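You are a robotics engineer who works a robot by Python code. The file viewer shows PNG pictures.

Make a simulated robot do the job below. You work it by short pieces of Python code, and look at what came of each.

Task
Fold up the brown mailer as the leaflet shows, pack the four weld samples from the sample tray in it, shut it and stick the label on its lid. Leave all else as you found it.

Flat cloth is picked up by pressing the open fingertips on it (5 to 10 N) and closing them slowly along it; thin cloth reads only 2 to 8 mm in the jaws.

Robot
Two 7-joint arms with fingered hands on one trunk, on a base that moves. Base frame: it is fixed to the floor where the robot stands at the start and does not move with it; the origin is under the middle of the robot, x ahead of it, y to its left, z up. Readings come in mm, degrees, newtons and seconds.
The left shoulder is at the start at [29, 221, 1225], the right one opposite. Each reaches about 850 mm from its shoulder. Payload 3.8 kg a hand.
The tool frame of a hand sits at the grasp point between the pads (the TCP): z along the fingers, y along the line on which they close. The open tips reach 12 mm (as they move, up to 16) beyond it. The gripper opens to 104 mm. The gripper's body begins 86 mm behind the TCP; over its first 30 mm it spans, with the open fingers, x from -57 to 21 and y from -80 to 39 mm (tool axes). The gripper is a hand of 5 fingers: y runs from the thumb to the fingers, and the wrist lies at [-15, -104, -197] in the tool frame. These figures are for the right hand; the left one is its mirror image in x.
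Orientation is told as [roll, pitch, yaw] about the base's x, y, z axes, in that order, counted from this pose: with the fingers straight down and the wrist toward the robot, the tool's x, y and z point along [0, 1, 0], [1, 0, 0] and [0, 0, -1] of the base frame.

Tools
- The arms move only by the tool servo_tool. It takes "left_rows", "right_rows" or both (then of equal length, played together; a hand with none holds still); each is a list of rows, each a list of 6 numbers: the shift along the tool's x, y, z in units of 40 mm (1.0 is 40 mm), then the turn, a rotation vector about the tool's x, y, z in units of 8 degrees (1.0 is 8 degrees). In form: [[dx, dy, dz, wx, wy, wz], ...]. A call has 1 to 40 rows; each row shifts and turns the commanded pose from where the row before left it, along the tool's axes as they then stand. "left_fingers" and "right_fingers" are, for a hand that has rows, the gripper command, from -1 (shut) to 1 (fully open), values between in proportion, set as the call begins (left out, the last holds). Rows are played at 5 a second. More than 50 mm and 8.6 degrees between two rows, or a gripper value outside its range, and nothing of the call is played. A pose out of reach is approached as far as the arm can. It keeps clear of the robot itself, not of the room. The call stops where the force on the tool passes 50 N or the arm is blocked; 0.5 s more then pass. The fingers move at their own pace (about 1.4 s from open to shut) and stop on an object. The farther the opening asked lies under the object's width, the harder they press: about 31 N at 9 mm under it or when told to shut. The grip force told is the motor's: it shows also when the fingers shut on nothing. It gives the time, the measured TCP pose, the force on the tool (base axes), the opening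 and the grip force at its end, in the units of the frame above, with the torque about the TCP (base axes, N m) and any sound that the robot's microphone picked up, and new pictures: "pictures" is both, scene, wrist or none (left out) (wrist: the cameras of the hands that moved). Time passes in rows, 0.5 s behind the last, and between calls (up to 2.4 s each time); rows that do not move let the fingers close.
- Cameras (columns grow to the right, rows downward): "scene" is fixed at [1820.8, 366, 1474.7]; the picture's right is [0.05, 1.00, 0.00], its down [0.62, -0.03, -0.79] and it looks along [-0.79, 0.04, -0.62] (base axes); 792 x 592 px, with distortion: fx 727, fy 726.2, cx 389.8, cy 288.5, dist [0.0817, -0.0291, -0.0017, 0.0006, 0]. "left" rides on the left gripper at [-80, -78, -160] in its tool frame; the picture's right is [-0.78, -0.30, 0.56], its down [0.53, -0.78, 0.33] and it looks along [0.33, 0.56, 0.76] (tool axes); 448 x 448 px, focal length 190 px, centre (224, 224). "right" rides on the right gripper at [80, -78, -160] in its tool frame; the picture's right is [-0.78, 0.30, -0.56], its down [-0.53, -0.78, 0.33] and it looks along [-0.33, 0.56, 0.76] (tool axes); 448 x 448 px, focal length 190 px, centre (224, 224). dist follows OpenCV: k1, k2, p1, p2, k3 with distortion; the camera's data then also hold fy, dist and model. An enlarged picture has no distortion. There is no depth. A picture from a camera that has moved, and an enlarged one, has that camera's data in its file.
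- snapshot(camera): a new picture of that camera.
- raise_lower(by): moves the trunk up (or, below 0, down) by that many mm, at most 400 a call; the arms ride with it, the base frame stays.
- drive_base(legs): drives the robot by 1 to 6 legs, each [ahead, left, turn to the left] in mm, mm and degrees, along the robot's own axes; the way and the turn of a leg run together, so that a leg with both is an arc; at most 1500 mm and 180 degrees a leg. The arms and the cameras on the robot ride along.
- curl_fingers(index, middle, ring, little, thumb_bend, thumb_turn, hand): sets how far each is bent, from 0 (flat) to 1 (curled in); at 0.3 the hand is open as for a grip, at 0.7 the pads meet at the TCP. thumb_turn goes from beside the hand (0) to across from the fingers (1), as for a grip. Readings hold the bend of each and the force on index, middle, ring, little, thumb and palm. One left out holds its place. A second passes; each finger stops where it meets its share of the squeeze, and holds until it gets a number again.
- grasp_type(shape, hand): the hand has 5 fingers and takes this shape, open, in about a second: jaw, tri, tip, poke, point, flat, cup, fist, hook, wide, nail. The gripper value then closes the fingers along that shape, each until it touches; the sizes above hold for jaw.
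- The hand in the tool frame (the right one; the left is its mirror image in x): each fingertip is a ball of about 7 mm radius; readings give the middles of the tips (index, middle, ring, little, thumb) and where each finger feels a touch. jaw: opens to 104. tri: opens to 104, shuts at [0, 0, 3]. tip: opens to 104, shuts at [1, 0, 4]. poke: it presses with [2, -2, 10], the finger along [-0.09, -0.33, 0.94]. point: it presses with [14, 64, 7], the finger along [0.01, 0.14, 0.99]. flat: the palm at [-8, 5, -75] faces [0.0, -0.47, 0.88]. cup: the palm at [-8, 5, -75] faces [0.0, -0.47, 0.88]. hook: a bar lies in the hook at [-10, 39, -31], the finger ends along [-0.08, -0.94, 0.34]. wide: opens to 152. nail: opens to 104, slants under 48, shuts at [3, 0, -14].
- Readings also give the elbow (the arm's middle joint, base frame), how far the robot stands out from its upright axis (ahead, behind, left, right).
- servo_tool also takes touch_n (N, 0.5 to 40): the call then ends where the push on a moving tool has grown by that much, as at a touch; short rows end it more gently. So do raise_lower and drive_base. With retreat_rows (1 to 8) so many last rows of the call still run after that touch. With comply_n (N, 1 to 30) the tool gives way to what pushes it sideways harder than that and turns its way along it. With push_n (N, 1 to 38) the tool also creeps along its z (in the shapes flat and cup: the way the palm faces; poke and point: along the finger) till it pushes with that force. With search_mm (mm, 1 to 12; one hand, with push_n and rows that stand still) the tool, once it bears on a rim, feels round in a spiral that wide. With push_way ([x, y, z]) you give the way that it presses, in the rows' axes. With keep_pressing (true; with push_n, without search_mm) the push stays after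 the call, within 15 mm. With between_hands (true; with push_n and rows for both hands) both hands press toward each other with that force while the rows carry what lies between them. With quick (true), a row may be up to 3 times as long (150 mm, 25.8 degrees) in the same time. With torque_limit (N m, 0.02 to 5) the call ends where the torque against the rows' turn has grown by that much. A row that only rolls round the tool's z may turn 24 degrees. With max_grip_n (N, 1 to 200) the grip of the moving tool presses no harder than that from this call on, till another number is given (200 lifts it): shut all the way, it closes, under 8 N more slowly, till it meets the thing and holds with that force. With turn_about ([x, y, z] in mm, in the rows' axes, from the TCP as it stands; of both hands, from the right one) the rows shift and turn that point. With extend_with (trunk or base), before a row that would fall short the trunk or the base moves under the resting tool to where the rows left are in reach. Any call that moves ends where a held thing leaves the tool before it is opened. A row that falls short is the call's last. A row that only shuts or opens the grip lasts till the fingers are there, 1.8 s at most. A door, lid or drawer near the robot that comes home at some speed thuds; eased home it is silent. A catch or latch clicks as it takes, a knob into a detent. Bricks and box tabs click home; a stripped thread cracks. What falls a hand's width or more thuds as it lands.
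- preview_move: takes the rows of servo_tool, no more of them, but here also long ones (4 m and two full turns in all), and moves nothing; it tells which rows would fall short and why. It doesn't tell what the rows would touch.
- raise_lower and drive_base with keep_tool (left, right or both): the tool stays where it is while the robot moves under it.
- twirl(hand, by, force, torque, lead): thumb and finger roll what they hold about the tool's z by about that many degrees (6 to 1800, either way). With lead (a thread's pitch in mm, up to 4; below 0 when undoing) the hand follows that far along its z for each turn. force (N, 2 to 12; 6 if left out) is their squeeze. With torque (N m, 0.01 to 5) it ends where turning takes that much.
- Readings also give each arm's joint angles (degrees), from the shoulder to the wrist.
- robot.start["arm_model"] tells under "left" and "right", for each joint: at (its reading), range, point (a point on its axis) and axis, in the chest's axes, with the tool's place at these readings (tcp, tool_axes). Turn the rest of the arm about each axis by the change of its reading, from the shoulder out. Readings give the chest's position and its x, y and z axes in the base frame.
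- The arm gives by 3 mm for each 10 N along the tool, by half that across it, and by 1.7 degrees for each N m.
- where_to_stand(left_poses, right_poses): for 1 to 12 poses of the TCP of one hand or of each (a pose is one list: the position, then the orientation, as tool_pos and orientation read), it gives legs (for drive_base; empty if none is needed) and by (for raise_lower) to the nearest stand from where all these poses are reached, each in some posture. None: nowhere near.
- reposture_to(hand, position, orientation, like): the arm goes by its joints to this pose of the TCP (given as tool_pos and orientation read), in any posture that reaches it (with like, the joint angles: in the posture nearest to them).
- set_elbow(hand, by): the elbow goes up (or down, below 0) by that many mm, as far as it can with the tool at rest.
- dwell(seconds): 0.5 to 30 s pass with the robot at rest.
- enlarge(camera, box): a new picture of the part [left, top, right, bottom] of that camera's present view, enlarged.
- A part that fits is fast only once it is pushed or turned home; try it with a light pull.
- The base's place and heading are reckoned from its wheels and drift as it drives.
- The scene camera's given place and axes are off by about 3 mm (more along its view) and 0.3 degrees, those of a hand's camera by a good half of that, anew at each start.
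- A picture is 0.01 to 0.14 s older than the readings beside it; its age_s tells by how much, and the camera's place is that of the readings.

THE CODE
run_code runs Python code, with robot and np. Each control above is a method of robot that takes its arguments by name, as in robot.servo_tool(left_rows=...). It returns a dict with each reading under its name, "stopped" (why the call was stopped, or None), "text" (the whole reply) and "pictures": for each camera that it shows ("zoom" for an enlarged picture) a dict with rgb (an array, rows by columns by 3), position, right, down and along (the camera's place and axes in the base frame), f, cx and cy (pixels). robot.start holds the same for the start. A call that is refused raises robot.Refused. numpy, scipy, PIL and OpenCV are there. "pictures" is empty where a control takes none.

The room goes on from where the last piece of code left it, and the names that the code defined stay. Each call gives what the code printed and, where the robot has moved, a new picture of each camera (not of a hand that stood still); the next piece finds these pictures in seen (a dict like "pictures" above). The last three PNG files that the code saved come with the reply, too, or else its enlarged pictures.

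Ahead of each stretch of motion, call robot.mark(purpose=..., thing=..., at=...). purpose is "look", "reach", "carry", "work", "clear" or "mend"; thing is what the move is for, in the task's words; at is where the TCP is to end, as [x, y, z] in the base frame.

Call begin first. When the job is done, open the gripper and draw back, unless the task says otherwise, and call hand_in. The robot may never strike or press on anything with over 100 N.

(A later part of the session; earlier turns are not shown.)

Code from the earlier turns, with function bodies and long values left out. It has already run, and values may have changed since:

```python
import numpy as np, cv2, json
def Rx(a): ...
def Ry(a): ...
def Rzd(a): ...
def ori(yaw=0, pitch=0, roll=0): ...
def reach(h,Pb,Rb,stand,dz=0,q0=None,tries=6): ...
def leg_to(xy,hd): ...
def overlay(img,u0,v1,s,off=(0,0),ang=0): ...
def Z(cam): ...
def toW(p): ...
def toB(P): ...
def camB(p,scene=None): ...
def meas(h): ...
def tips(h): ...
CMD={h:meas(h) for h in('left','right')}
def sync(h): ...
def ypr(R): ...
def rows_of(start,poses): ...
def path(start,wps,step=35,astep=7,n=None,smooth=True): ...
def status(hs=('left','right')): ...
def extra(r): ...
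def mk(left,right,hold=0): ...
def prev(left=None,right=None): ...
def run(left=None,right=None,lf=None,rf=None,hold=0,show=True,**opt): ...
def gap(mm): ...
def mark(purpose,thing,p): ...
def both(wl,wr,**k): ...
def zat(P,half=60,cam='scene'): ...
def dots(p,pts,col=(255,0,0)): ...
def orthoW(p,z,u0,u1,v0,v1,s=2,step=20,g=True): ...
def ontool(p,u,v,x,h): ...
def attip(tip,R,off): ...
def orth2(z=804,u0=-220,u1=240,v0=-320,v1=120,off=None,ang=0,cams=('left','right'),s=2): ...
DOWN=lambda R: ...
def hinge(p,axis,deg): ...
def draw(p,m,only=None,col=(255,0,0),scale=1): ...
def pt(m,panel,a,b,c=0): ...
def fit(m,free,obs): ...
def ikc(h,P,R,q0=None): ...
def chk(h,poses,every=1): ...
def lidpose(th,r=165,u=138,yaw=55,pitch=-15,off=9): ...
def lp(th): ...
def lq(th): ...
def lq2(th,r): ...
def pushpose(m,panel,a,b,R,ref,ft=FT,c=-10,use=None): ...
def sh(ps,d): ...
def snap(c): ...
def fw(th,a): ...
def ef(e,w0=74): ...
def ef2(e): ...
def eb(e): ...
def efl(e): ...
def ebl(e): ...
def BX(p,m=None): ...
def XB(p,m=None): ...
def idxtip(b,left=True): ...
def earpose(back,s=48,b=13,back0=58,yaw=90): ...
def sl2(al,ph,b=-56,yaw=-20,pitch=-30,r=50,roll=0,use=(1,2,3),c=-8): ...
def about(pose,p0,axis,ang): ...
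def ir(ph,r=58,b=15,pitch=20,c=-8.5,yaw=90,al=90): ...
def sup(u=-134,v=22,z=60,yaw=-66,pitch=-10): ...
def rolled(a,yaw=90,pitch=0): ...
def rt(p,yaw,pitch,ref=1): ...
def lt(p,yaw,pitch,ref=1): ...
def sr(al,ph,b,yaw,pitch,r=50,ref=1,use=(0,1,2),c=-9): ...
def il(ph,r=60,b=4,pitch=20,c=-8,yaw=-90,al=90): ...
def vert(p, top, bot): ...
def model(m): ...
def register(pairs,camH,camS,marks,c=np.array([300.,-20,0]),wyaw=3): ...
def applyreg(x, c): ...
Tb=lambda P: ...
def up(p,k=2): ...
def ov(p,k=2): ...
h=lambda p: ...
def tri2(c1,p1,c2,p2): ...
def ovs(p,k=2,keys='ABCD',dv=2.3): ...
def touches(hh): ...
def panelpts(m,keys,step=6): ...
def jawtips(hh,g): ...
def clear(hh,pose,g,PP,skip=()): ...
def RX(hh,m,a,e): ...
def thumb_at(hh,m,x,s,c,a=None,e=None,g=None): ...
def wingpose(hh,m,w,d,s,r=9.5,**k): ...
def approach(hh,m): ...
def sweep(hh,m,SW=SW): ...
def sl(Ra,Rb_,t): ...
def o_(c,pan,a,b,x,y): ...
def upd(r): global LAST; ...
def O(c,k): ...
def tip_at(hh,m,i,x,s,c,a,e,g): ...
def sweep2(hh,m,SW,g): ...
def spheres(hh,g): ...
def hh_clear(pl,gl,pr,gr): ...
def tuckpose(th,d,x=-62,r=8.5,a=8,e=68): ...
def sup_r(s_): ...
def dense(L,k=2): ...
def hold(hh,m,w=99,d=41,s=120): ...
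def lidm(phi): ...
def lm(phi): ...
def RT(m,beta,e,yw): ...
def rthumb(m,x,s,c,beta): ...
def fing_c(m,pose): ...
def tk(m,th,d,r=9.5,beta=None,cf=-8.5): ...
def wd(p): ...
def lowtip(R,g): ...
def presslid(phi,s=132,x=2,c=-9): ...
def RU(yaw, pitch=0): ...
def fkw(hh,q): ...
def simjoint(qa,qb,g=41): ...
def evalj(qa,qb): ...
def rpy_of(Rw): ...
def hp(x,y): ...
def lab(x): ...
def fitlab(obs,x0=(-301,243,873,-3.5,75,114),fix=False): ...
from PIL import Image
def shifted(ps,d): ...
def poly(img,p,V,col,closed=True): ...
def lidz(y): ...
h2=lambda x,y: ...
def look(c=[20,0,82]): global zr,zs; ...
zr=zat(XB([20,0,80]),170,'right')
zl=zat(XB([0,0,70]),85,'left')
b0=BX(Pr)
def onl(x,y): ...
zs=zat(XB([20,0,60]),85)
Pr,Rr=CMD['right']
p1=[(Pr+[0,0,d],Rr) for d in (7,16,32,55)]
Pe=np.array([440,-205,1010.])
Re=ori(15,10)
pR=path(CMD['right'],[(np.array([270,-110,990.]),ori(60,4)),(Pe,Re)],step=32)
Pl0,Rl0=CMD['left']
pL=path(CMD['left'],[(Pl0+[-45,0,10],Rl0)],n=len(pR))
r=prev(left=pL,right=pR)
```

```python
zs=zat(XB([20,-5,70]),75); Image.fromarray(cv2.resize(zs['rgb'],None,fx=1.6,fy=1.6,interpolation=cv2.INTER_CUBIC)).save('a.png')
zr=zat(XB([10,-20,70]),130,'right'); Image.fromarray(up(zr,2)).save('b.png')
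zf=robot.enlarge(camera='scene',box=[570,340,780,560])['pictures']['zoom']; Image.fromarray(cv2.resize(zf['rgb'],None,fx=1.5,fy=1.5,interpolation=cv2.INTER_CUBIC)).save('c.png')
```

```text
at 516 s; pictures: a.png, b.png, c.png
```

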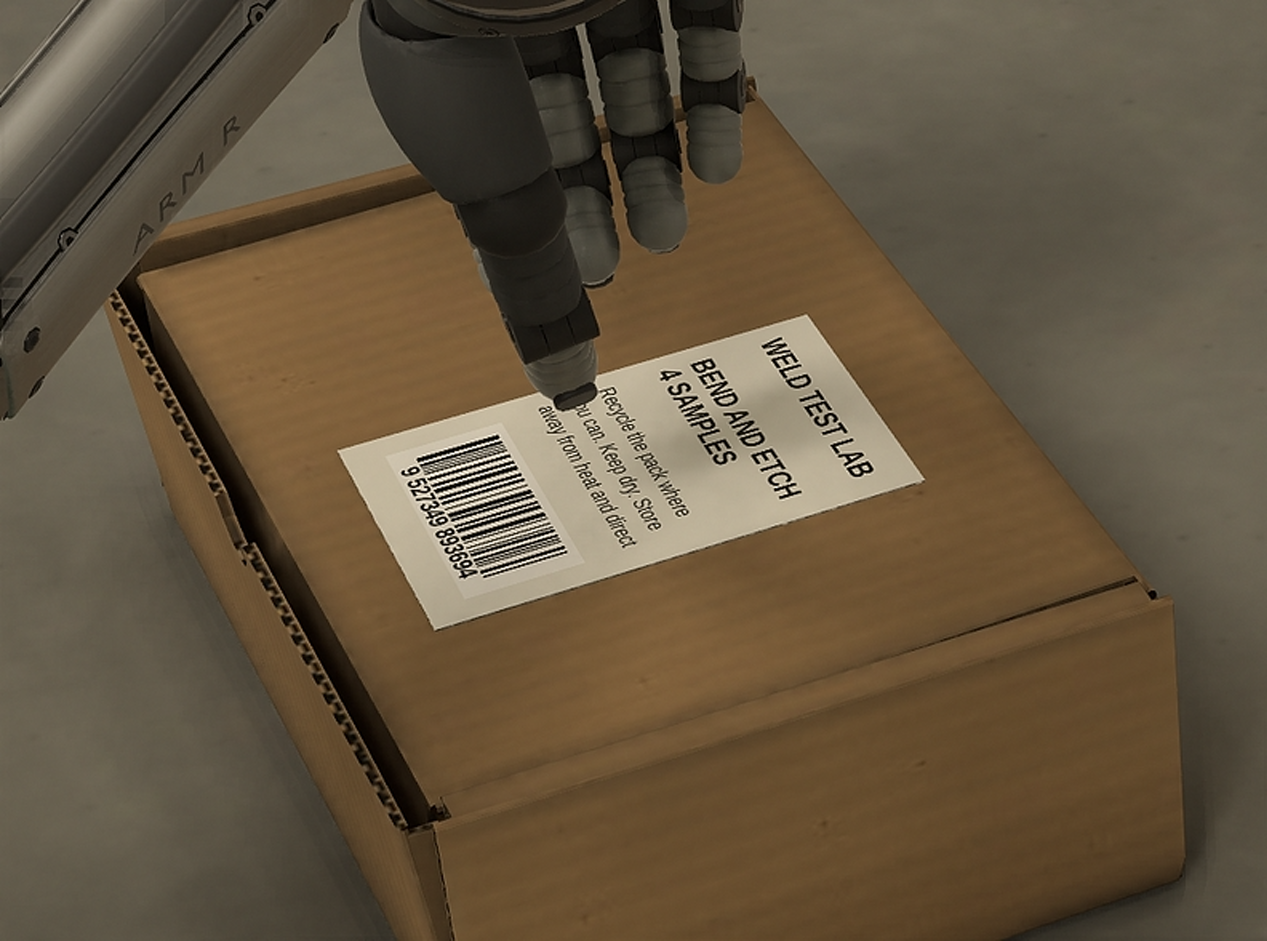

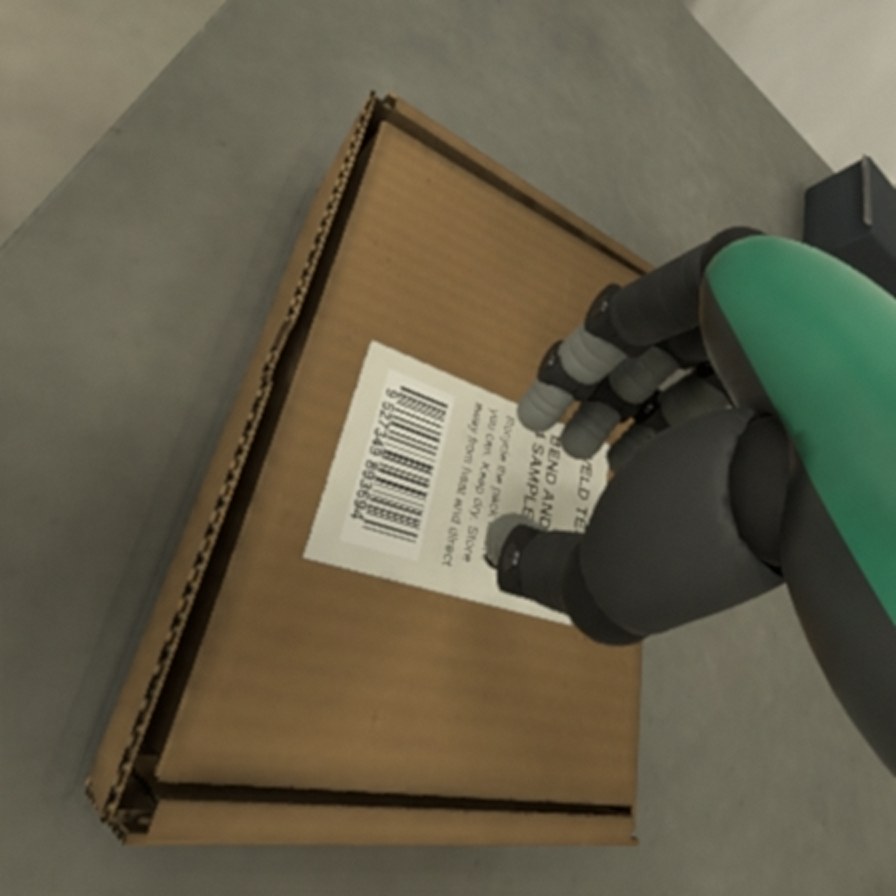

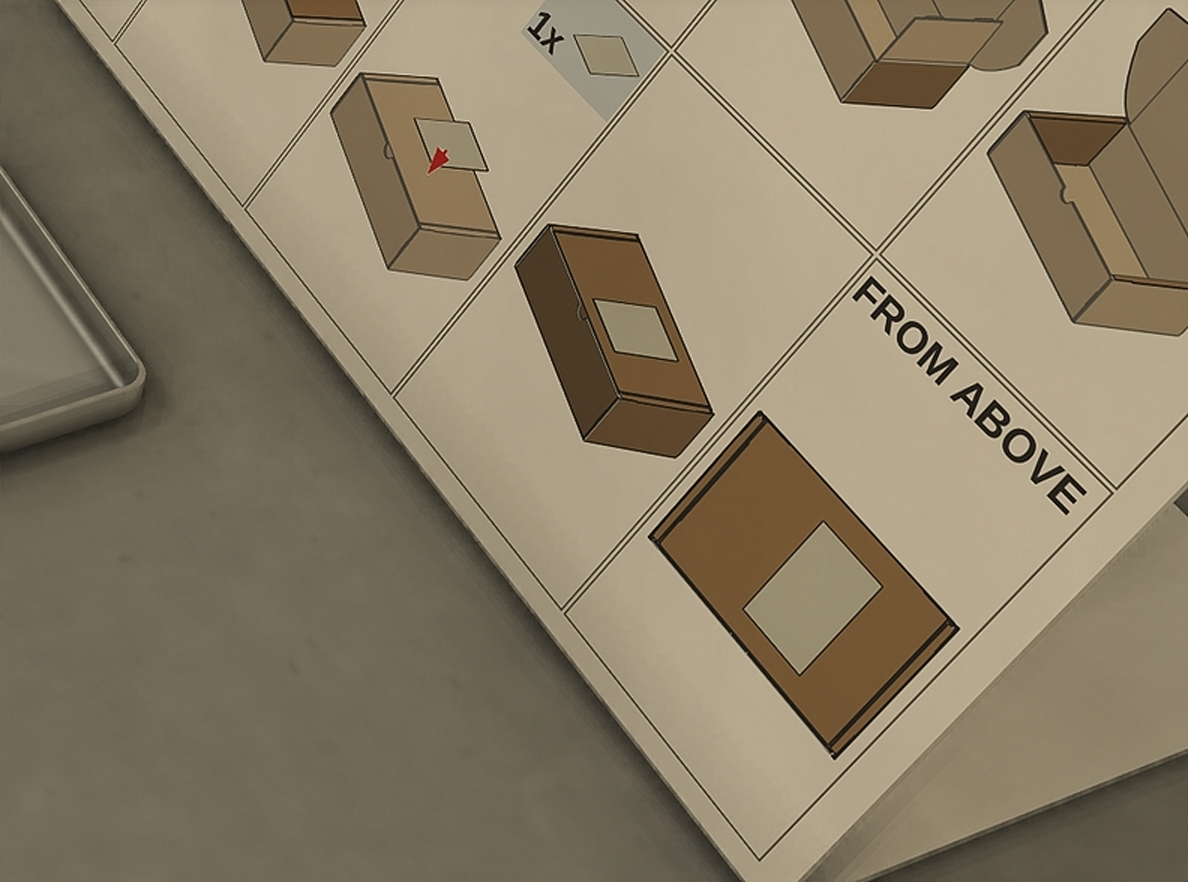

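```python
zs=zat(XB([118,-80,45]),42); zr=zat(XB([110,-80,55]),70,'right')
a=draw(zs,lm(92),only=['front']); a2=draw(zs,{**lm(92),'front':90},only=['front'],col=(0,0,255))
a=np.where((a2!=zs['rgb']).any(2,keepdims=True),a2,a)
Image.fromarray(np.hstack([zs['rgb'],a])).save('a.png')
Image.fromarray(np.hstack([up(zr,2),draw(zr,lm(92),only=['front','tuck'],scale=2)])).save('b.png')
zl=zat(XB([-118,-80,45]),60,'left'); Image.fromarray(up(zl,2)).save('c.png')
print({k:np.round([BX(p) for p in model(lm(92))[0][k]],1).tolist() for k in ('front','tuck','sR','wR','efR')})
```

```text
{'front': [[-121.5, -81.0, 0.0], [121.5, -81.0, 0.0], [121.5, -88.5, 77.6], [10.0, -88.5, 77.6], [0.0, -87.5, 67.7], [-10.0, -88.5, 77.6], [-121.5, -88.5, 77.6]], 'tuck': [[-109.0, -81.7, 73.3], [109.0, -81.7, 73.3], [109.0, -105.8, 26.1], [103.0, -112.1, 13.6], [90.0, -114.4, 9.2], [-90.0, -114.4, 9.2], [-103.0, -112.1, 13.6], [-109.0, -105.8, 26.1]], 'sR': [[124.0, -82.0, 0.0], [124.0, -82.0, 78.0], [124.0, 82.0, 78.0], [124.0, 82.0, 0.0]], 'wR': [[114.0, 74.2, 78.8], [114.0, 70.7, 62.7], [114.0, 55.4, 42.1], [114.0, 33.1, 23.3], [114.0, 9.6, 9.0], [114.0, -48.4, 7.0], [114.0, -74.7, 73.6]], 'efR': [[121.5, -81.4, 4.0], [121.5, -9.2, 10.9], [121.5, -6.0, 14.3], [121.5, -11.1, 67.0], [121.5, -35.7, 77.7], [121.5, -88.3, 76.1]]}
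at 516 s; pictures: a.png, b.png, c.png
```

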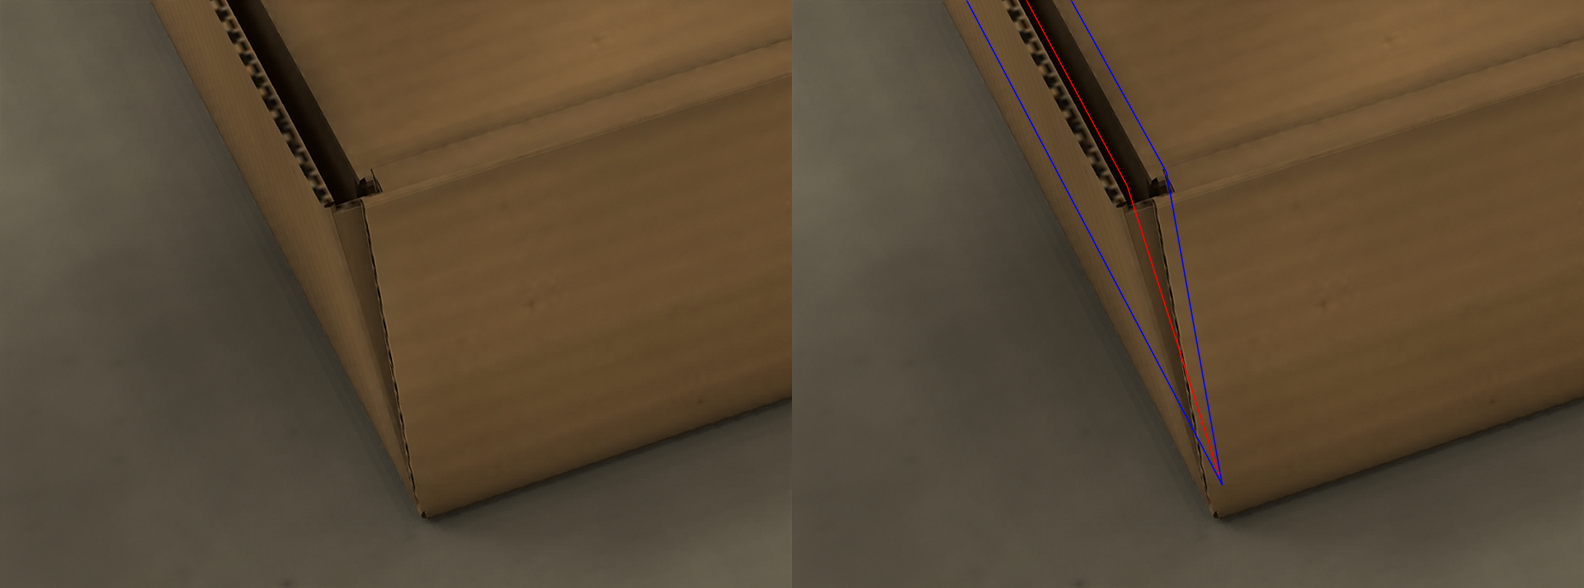

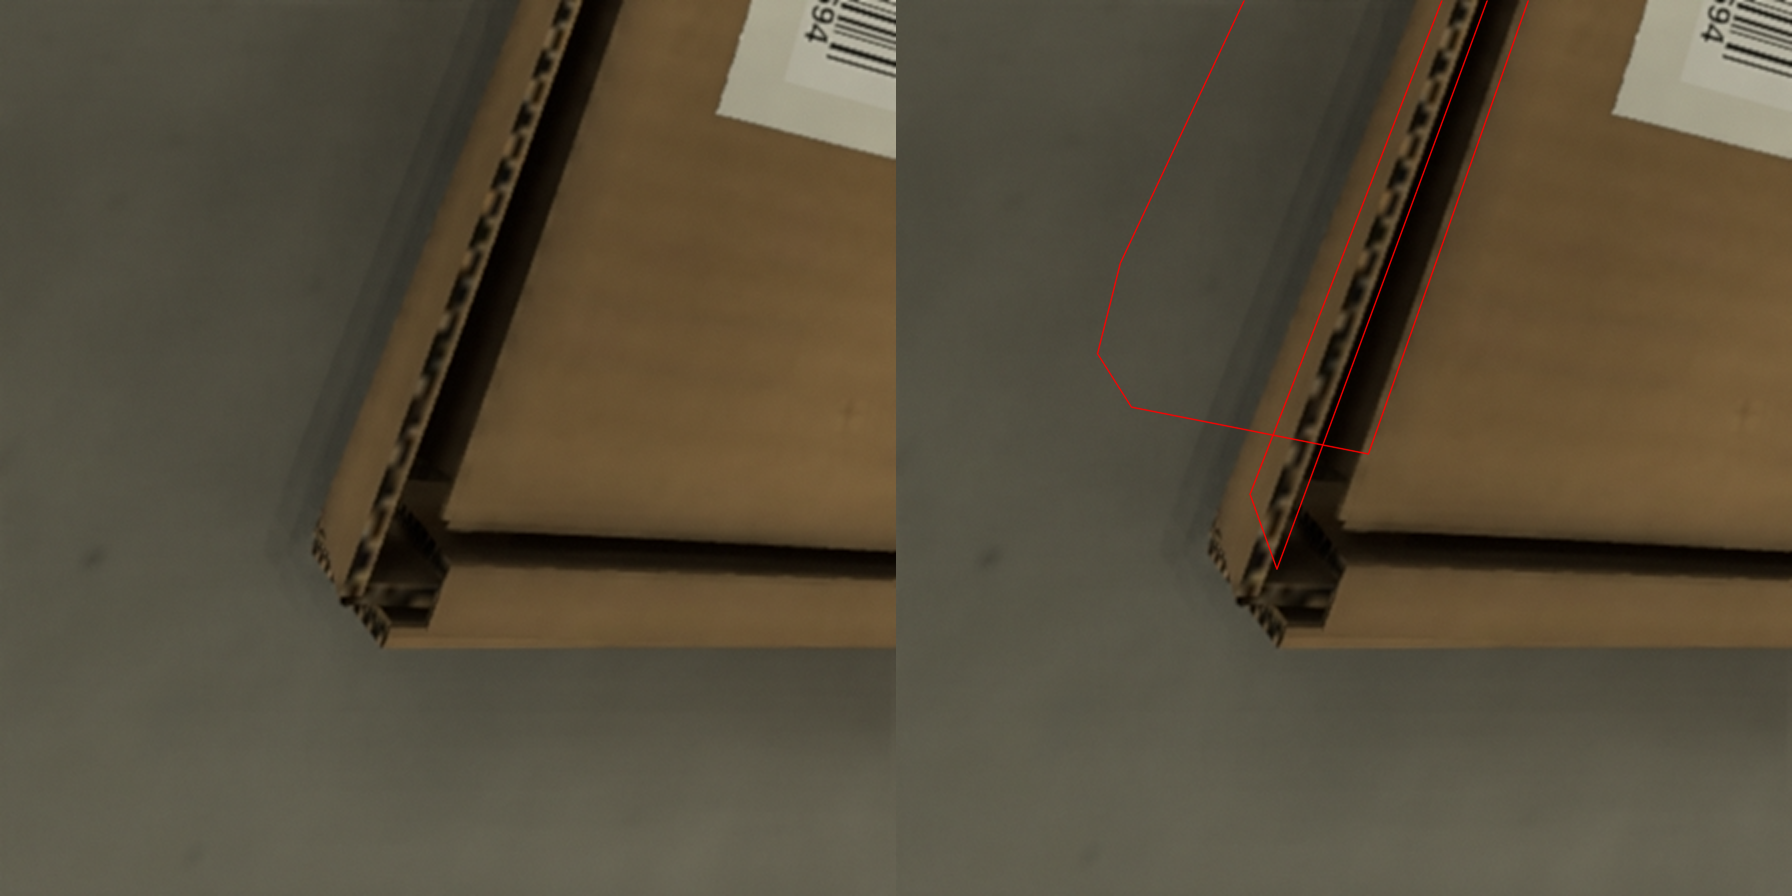

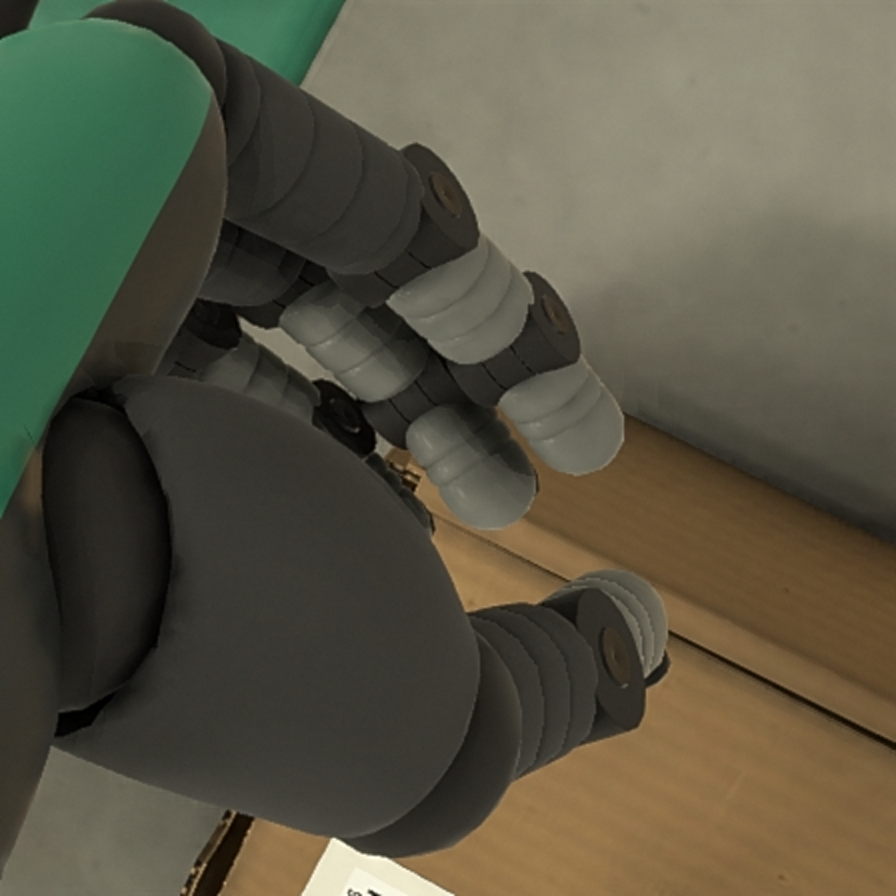

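```python
Pe=np.array([400,-180,1010.]); Re=ori(35,8)
pR=path(CMD['right'],[(np.array([260,-105,990.]),ori(65,3)),(Pe,Re)],step=32)
pL=path(CMD['left'],[(Pl0+[-40,0,10],Rl0)],n=len(pR))
mark('clear','mailer',Pe)
r=run(left=pL,right=pR,lf=1,rf=1,max_grip_n=200)
zs=zat(XB([20,-5,60]),80); Image.fromarray(cv2.resize(zs['rgb'],None,fx=1.6,fy=1.6,interpolation=cv2.INTER_CUBIC)).save('a.png')
zr=zat(XB([0,0,70]),90,'right'); Image.fromarray(up(zr,2)).save('b.png')
```

```text
>> None | left joints allow a turn about the tool's z of: [90.0, -140.0] | right joints allow a turn about the tool's z of: [70.0, -190.0]
left tcp [-100.4 -132.2 1008.6] ypr [158.7  44.9  -0.2] cmd-err [ 3.  -1.1  0.6] F [ 0.1 -0.4  0.6] gap 99.1 ff [0.0, 0.0, 0.0, 0.0, 0.0, 0.0] elbow [-345. -426. 1198.] q [ 76.  69. -72. 122. -98.  88.  30.]
    idx [-119.3 -166.4  965.8] mid [-104.  -171.9  963.6] ring [ -89.3 -180.9  966.7] thumb [ -85.1  -92.1 1048.4]
right tcp [ 399.1 -179.8 1012. ] ypr [34.9  8.3  0.4] cmd-err [-0.9  0.2  2. ] F [-0.5 -0.2  0.1] gap 99.0 ff [0.0, 0.0, 0.0, 0.0, 0.1, 0.0] elbow [ 648. -494. 1152.] q [ 12.  75.  -4. 129.  78. -74.   6.]
    idx [ 360.9 -137.  1000.7] mid [ 375.2 -125.9 1000.3] ring [ 388.8 -115.9 1003. ] thumb [ 432.5 -228.6 1018.3]
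at 519 s; pictures: scene, right, left, a.png, b.png
```

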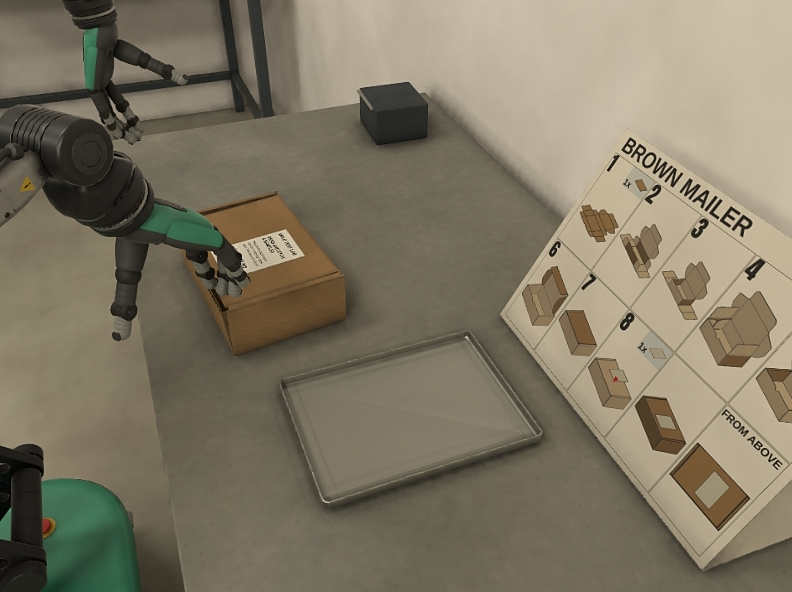

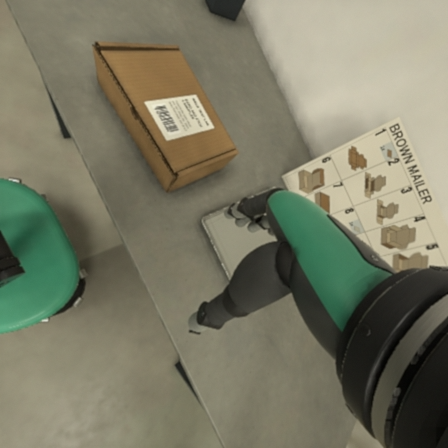

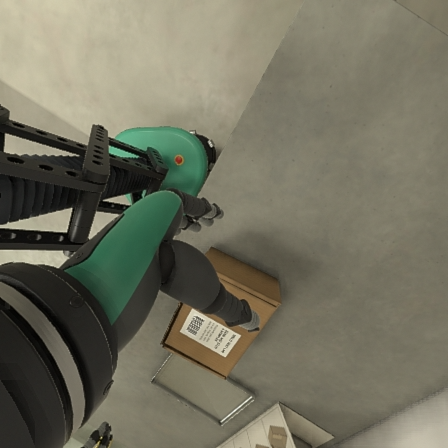

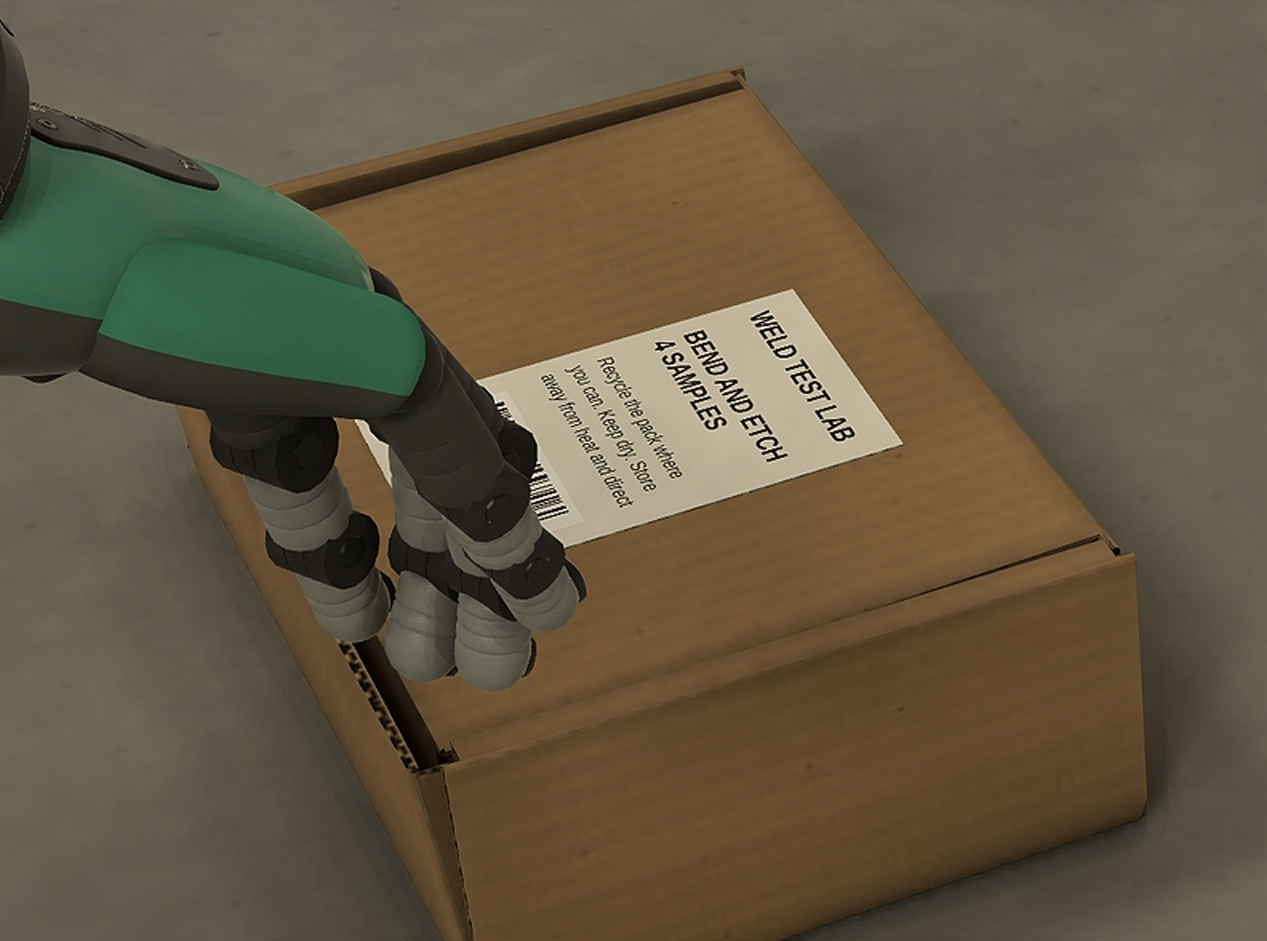

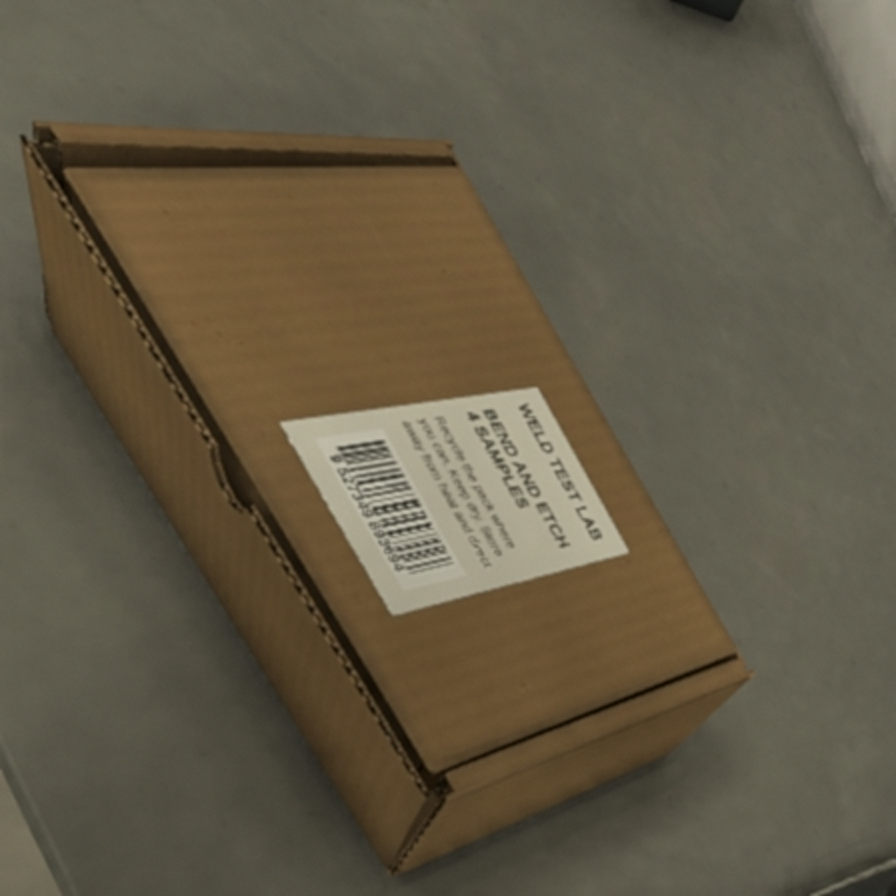

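```python
src=np.array([h2(64,169),h2(456,166),h2(738,655),h2(430,772)],np.float32)
dst=np.array([[-114,-79],[-114,79],[114,79],[114,-79]],np.float32)
H=cv2.getPerspectiveTransform(src,dst)
L=cv2.perspectiveTransform(np.array([[h2(280,422),h2(537,387),h2(630,551),h2(392,615)]],np.float32),H)[0]
print(L.round(1),L.mean(0).round(1))
s0=robot.start['pictures']['scene']['rgb']; s1=robot.snapshot(camera='scene')['pictures']['scene']['rgb']
Image.fromarray(np.hstack([s0,s1])).save('a.png')
Image.fromarray(cv2.resize(cv2.addWeighted(s0,0.5,s1,0.5,0),None,fx=1.6,fy=1.6)).save('b.png')
```

```text
[[-17.7 -57.8]
 [-16.2  56.1]
 [ 58.5  55. ]
 [ 57.8 -59.3]] [20.6 -1.5]
at 519 s; pictures: a.png, b.png
```

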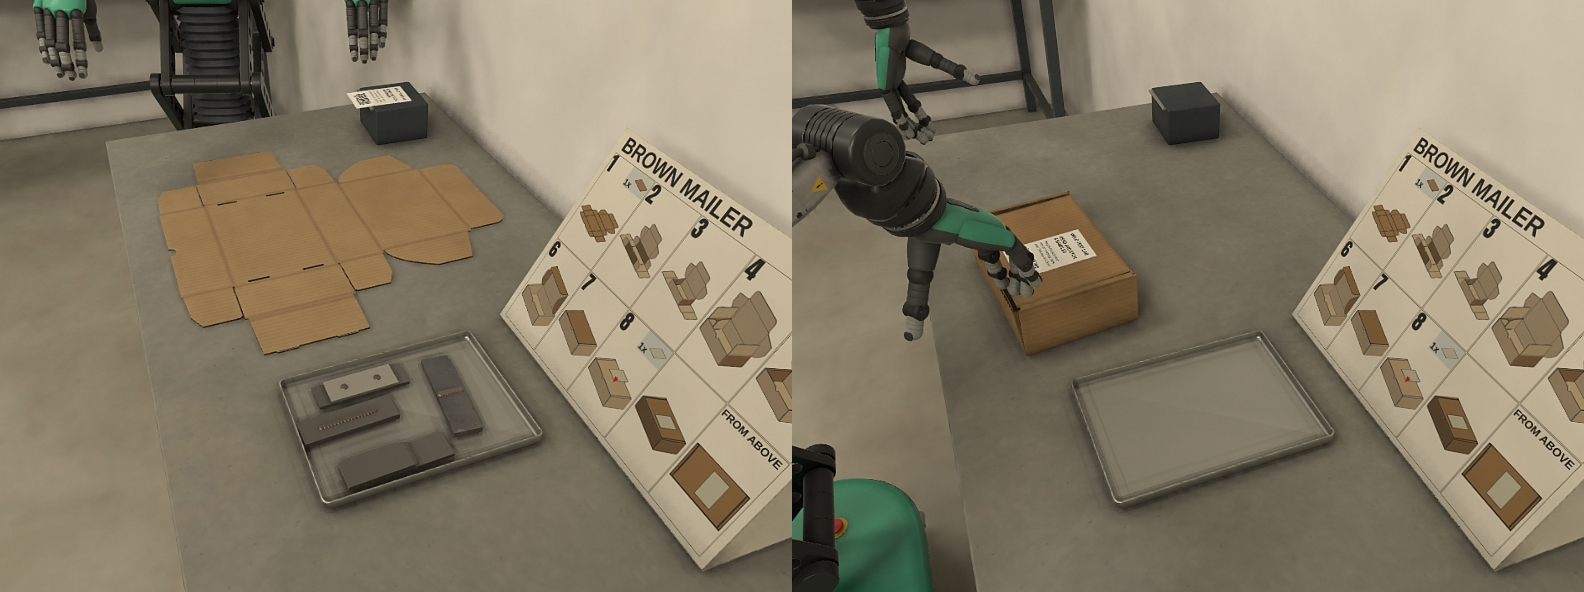

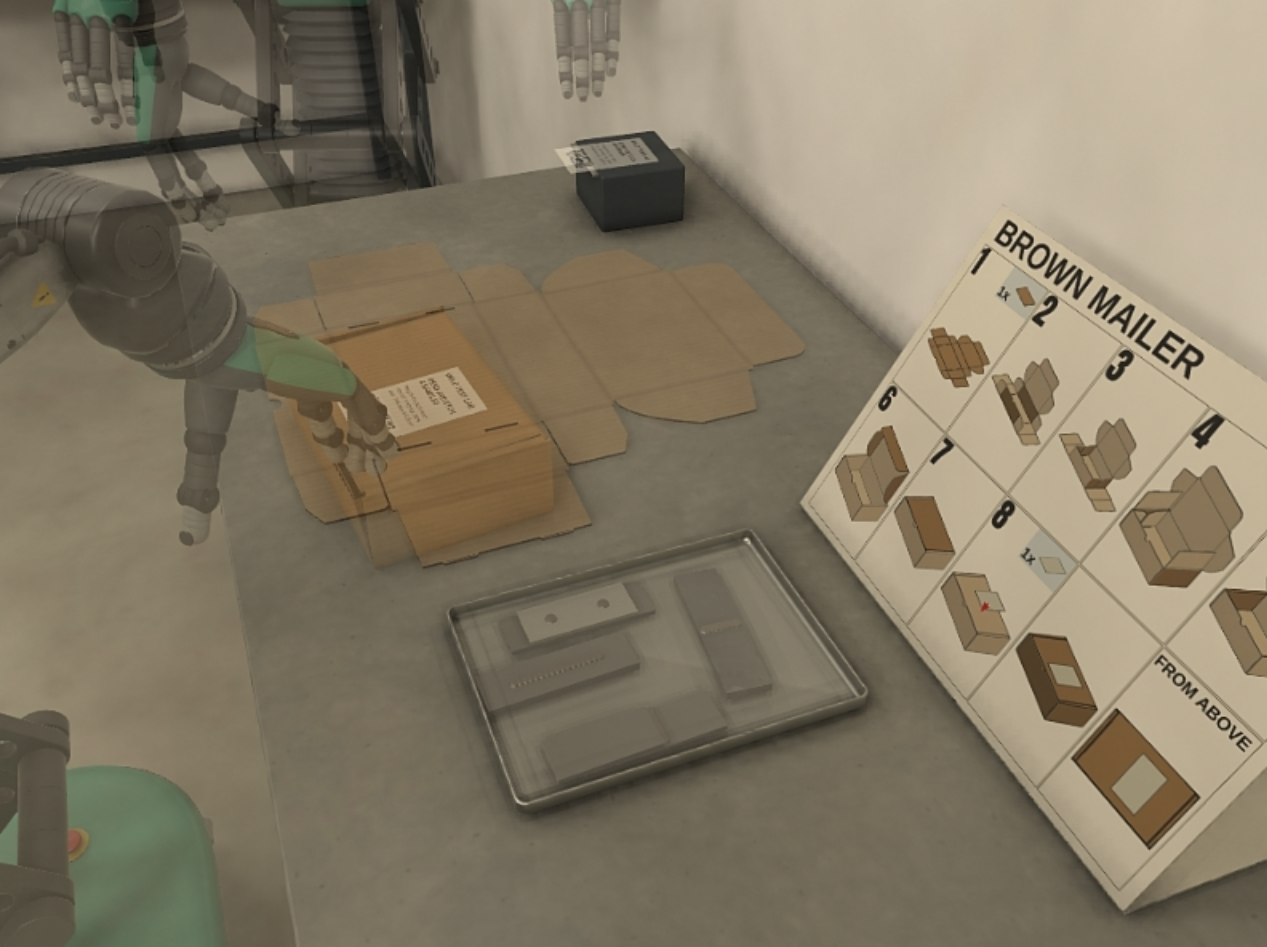

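Request:
hand_in()

```text
Handed in.
```

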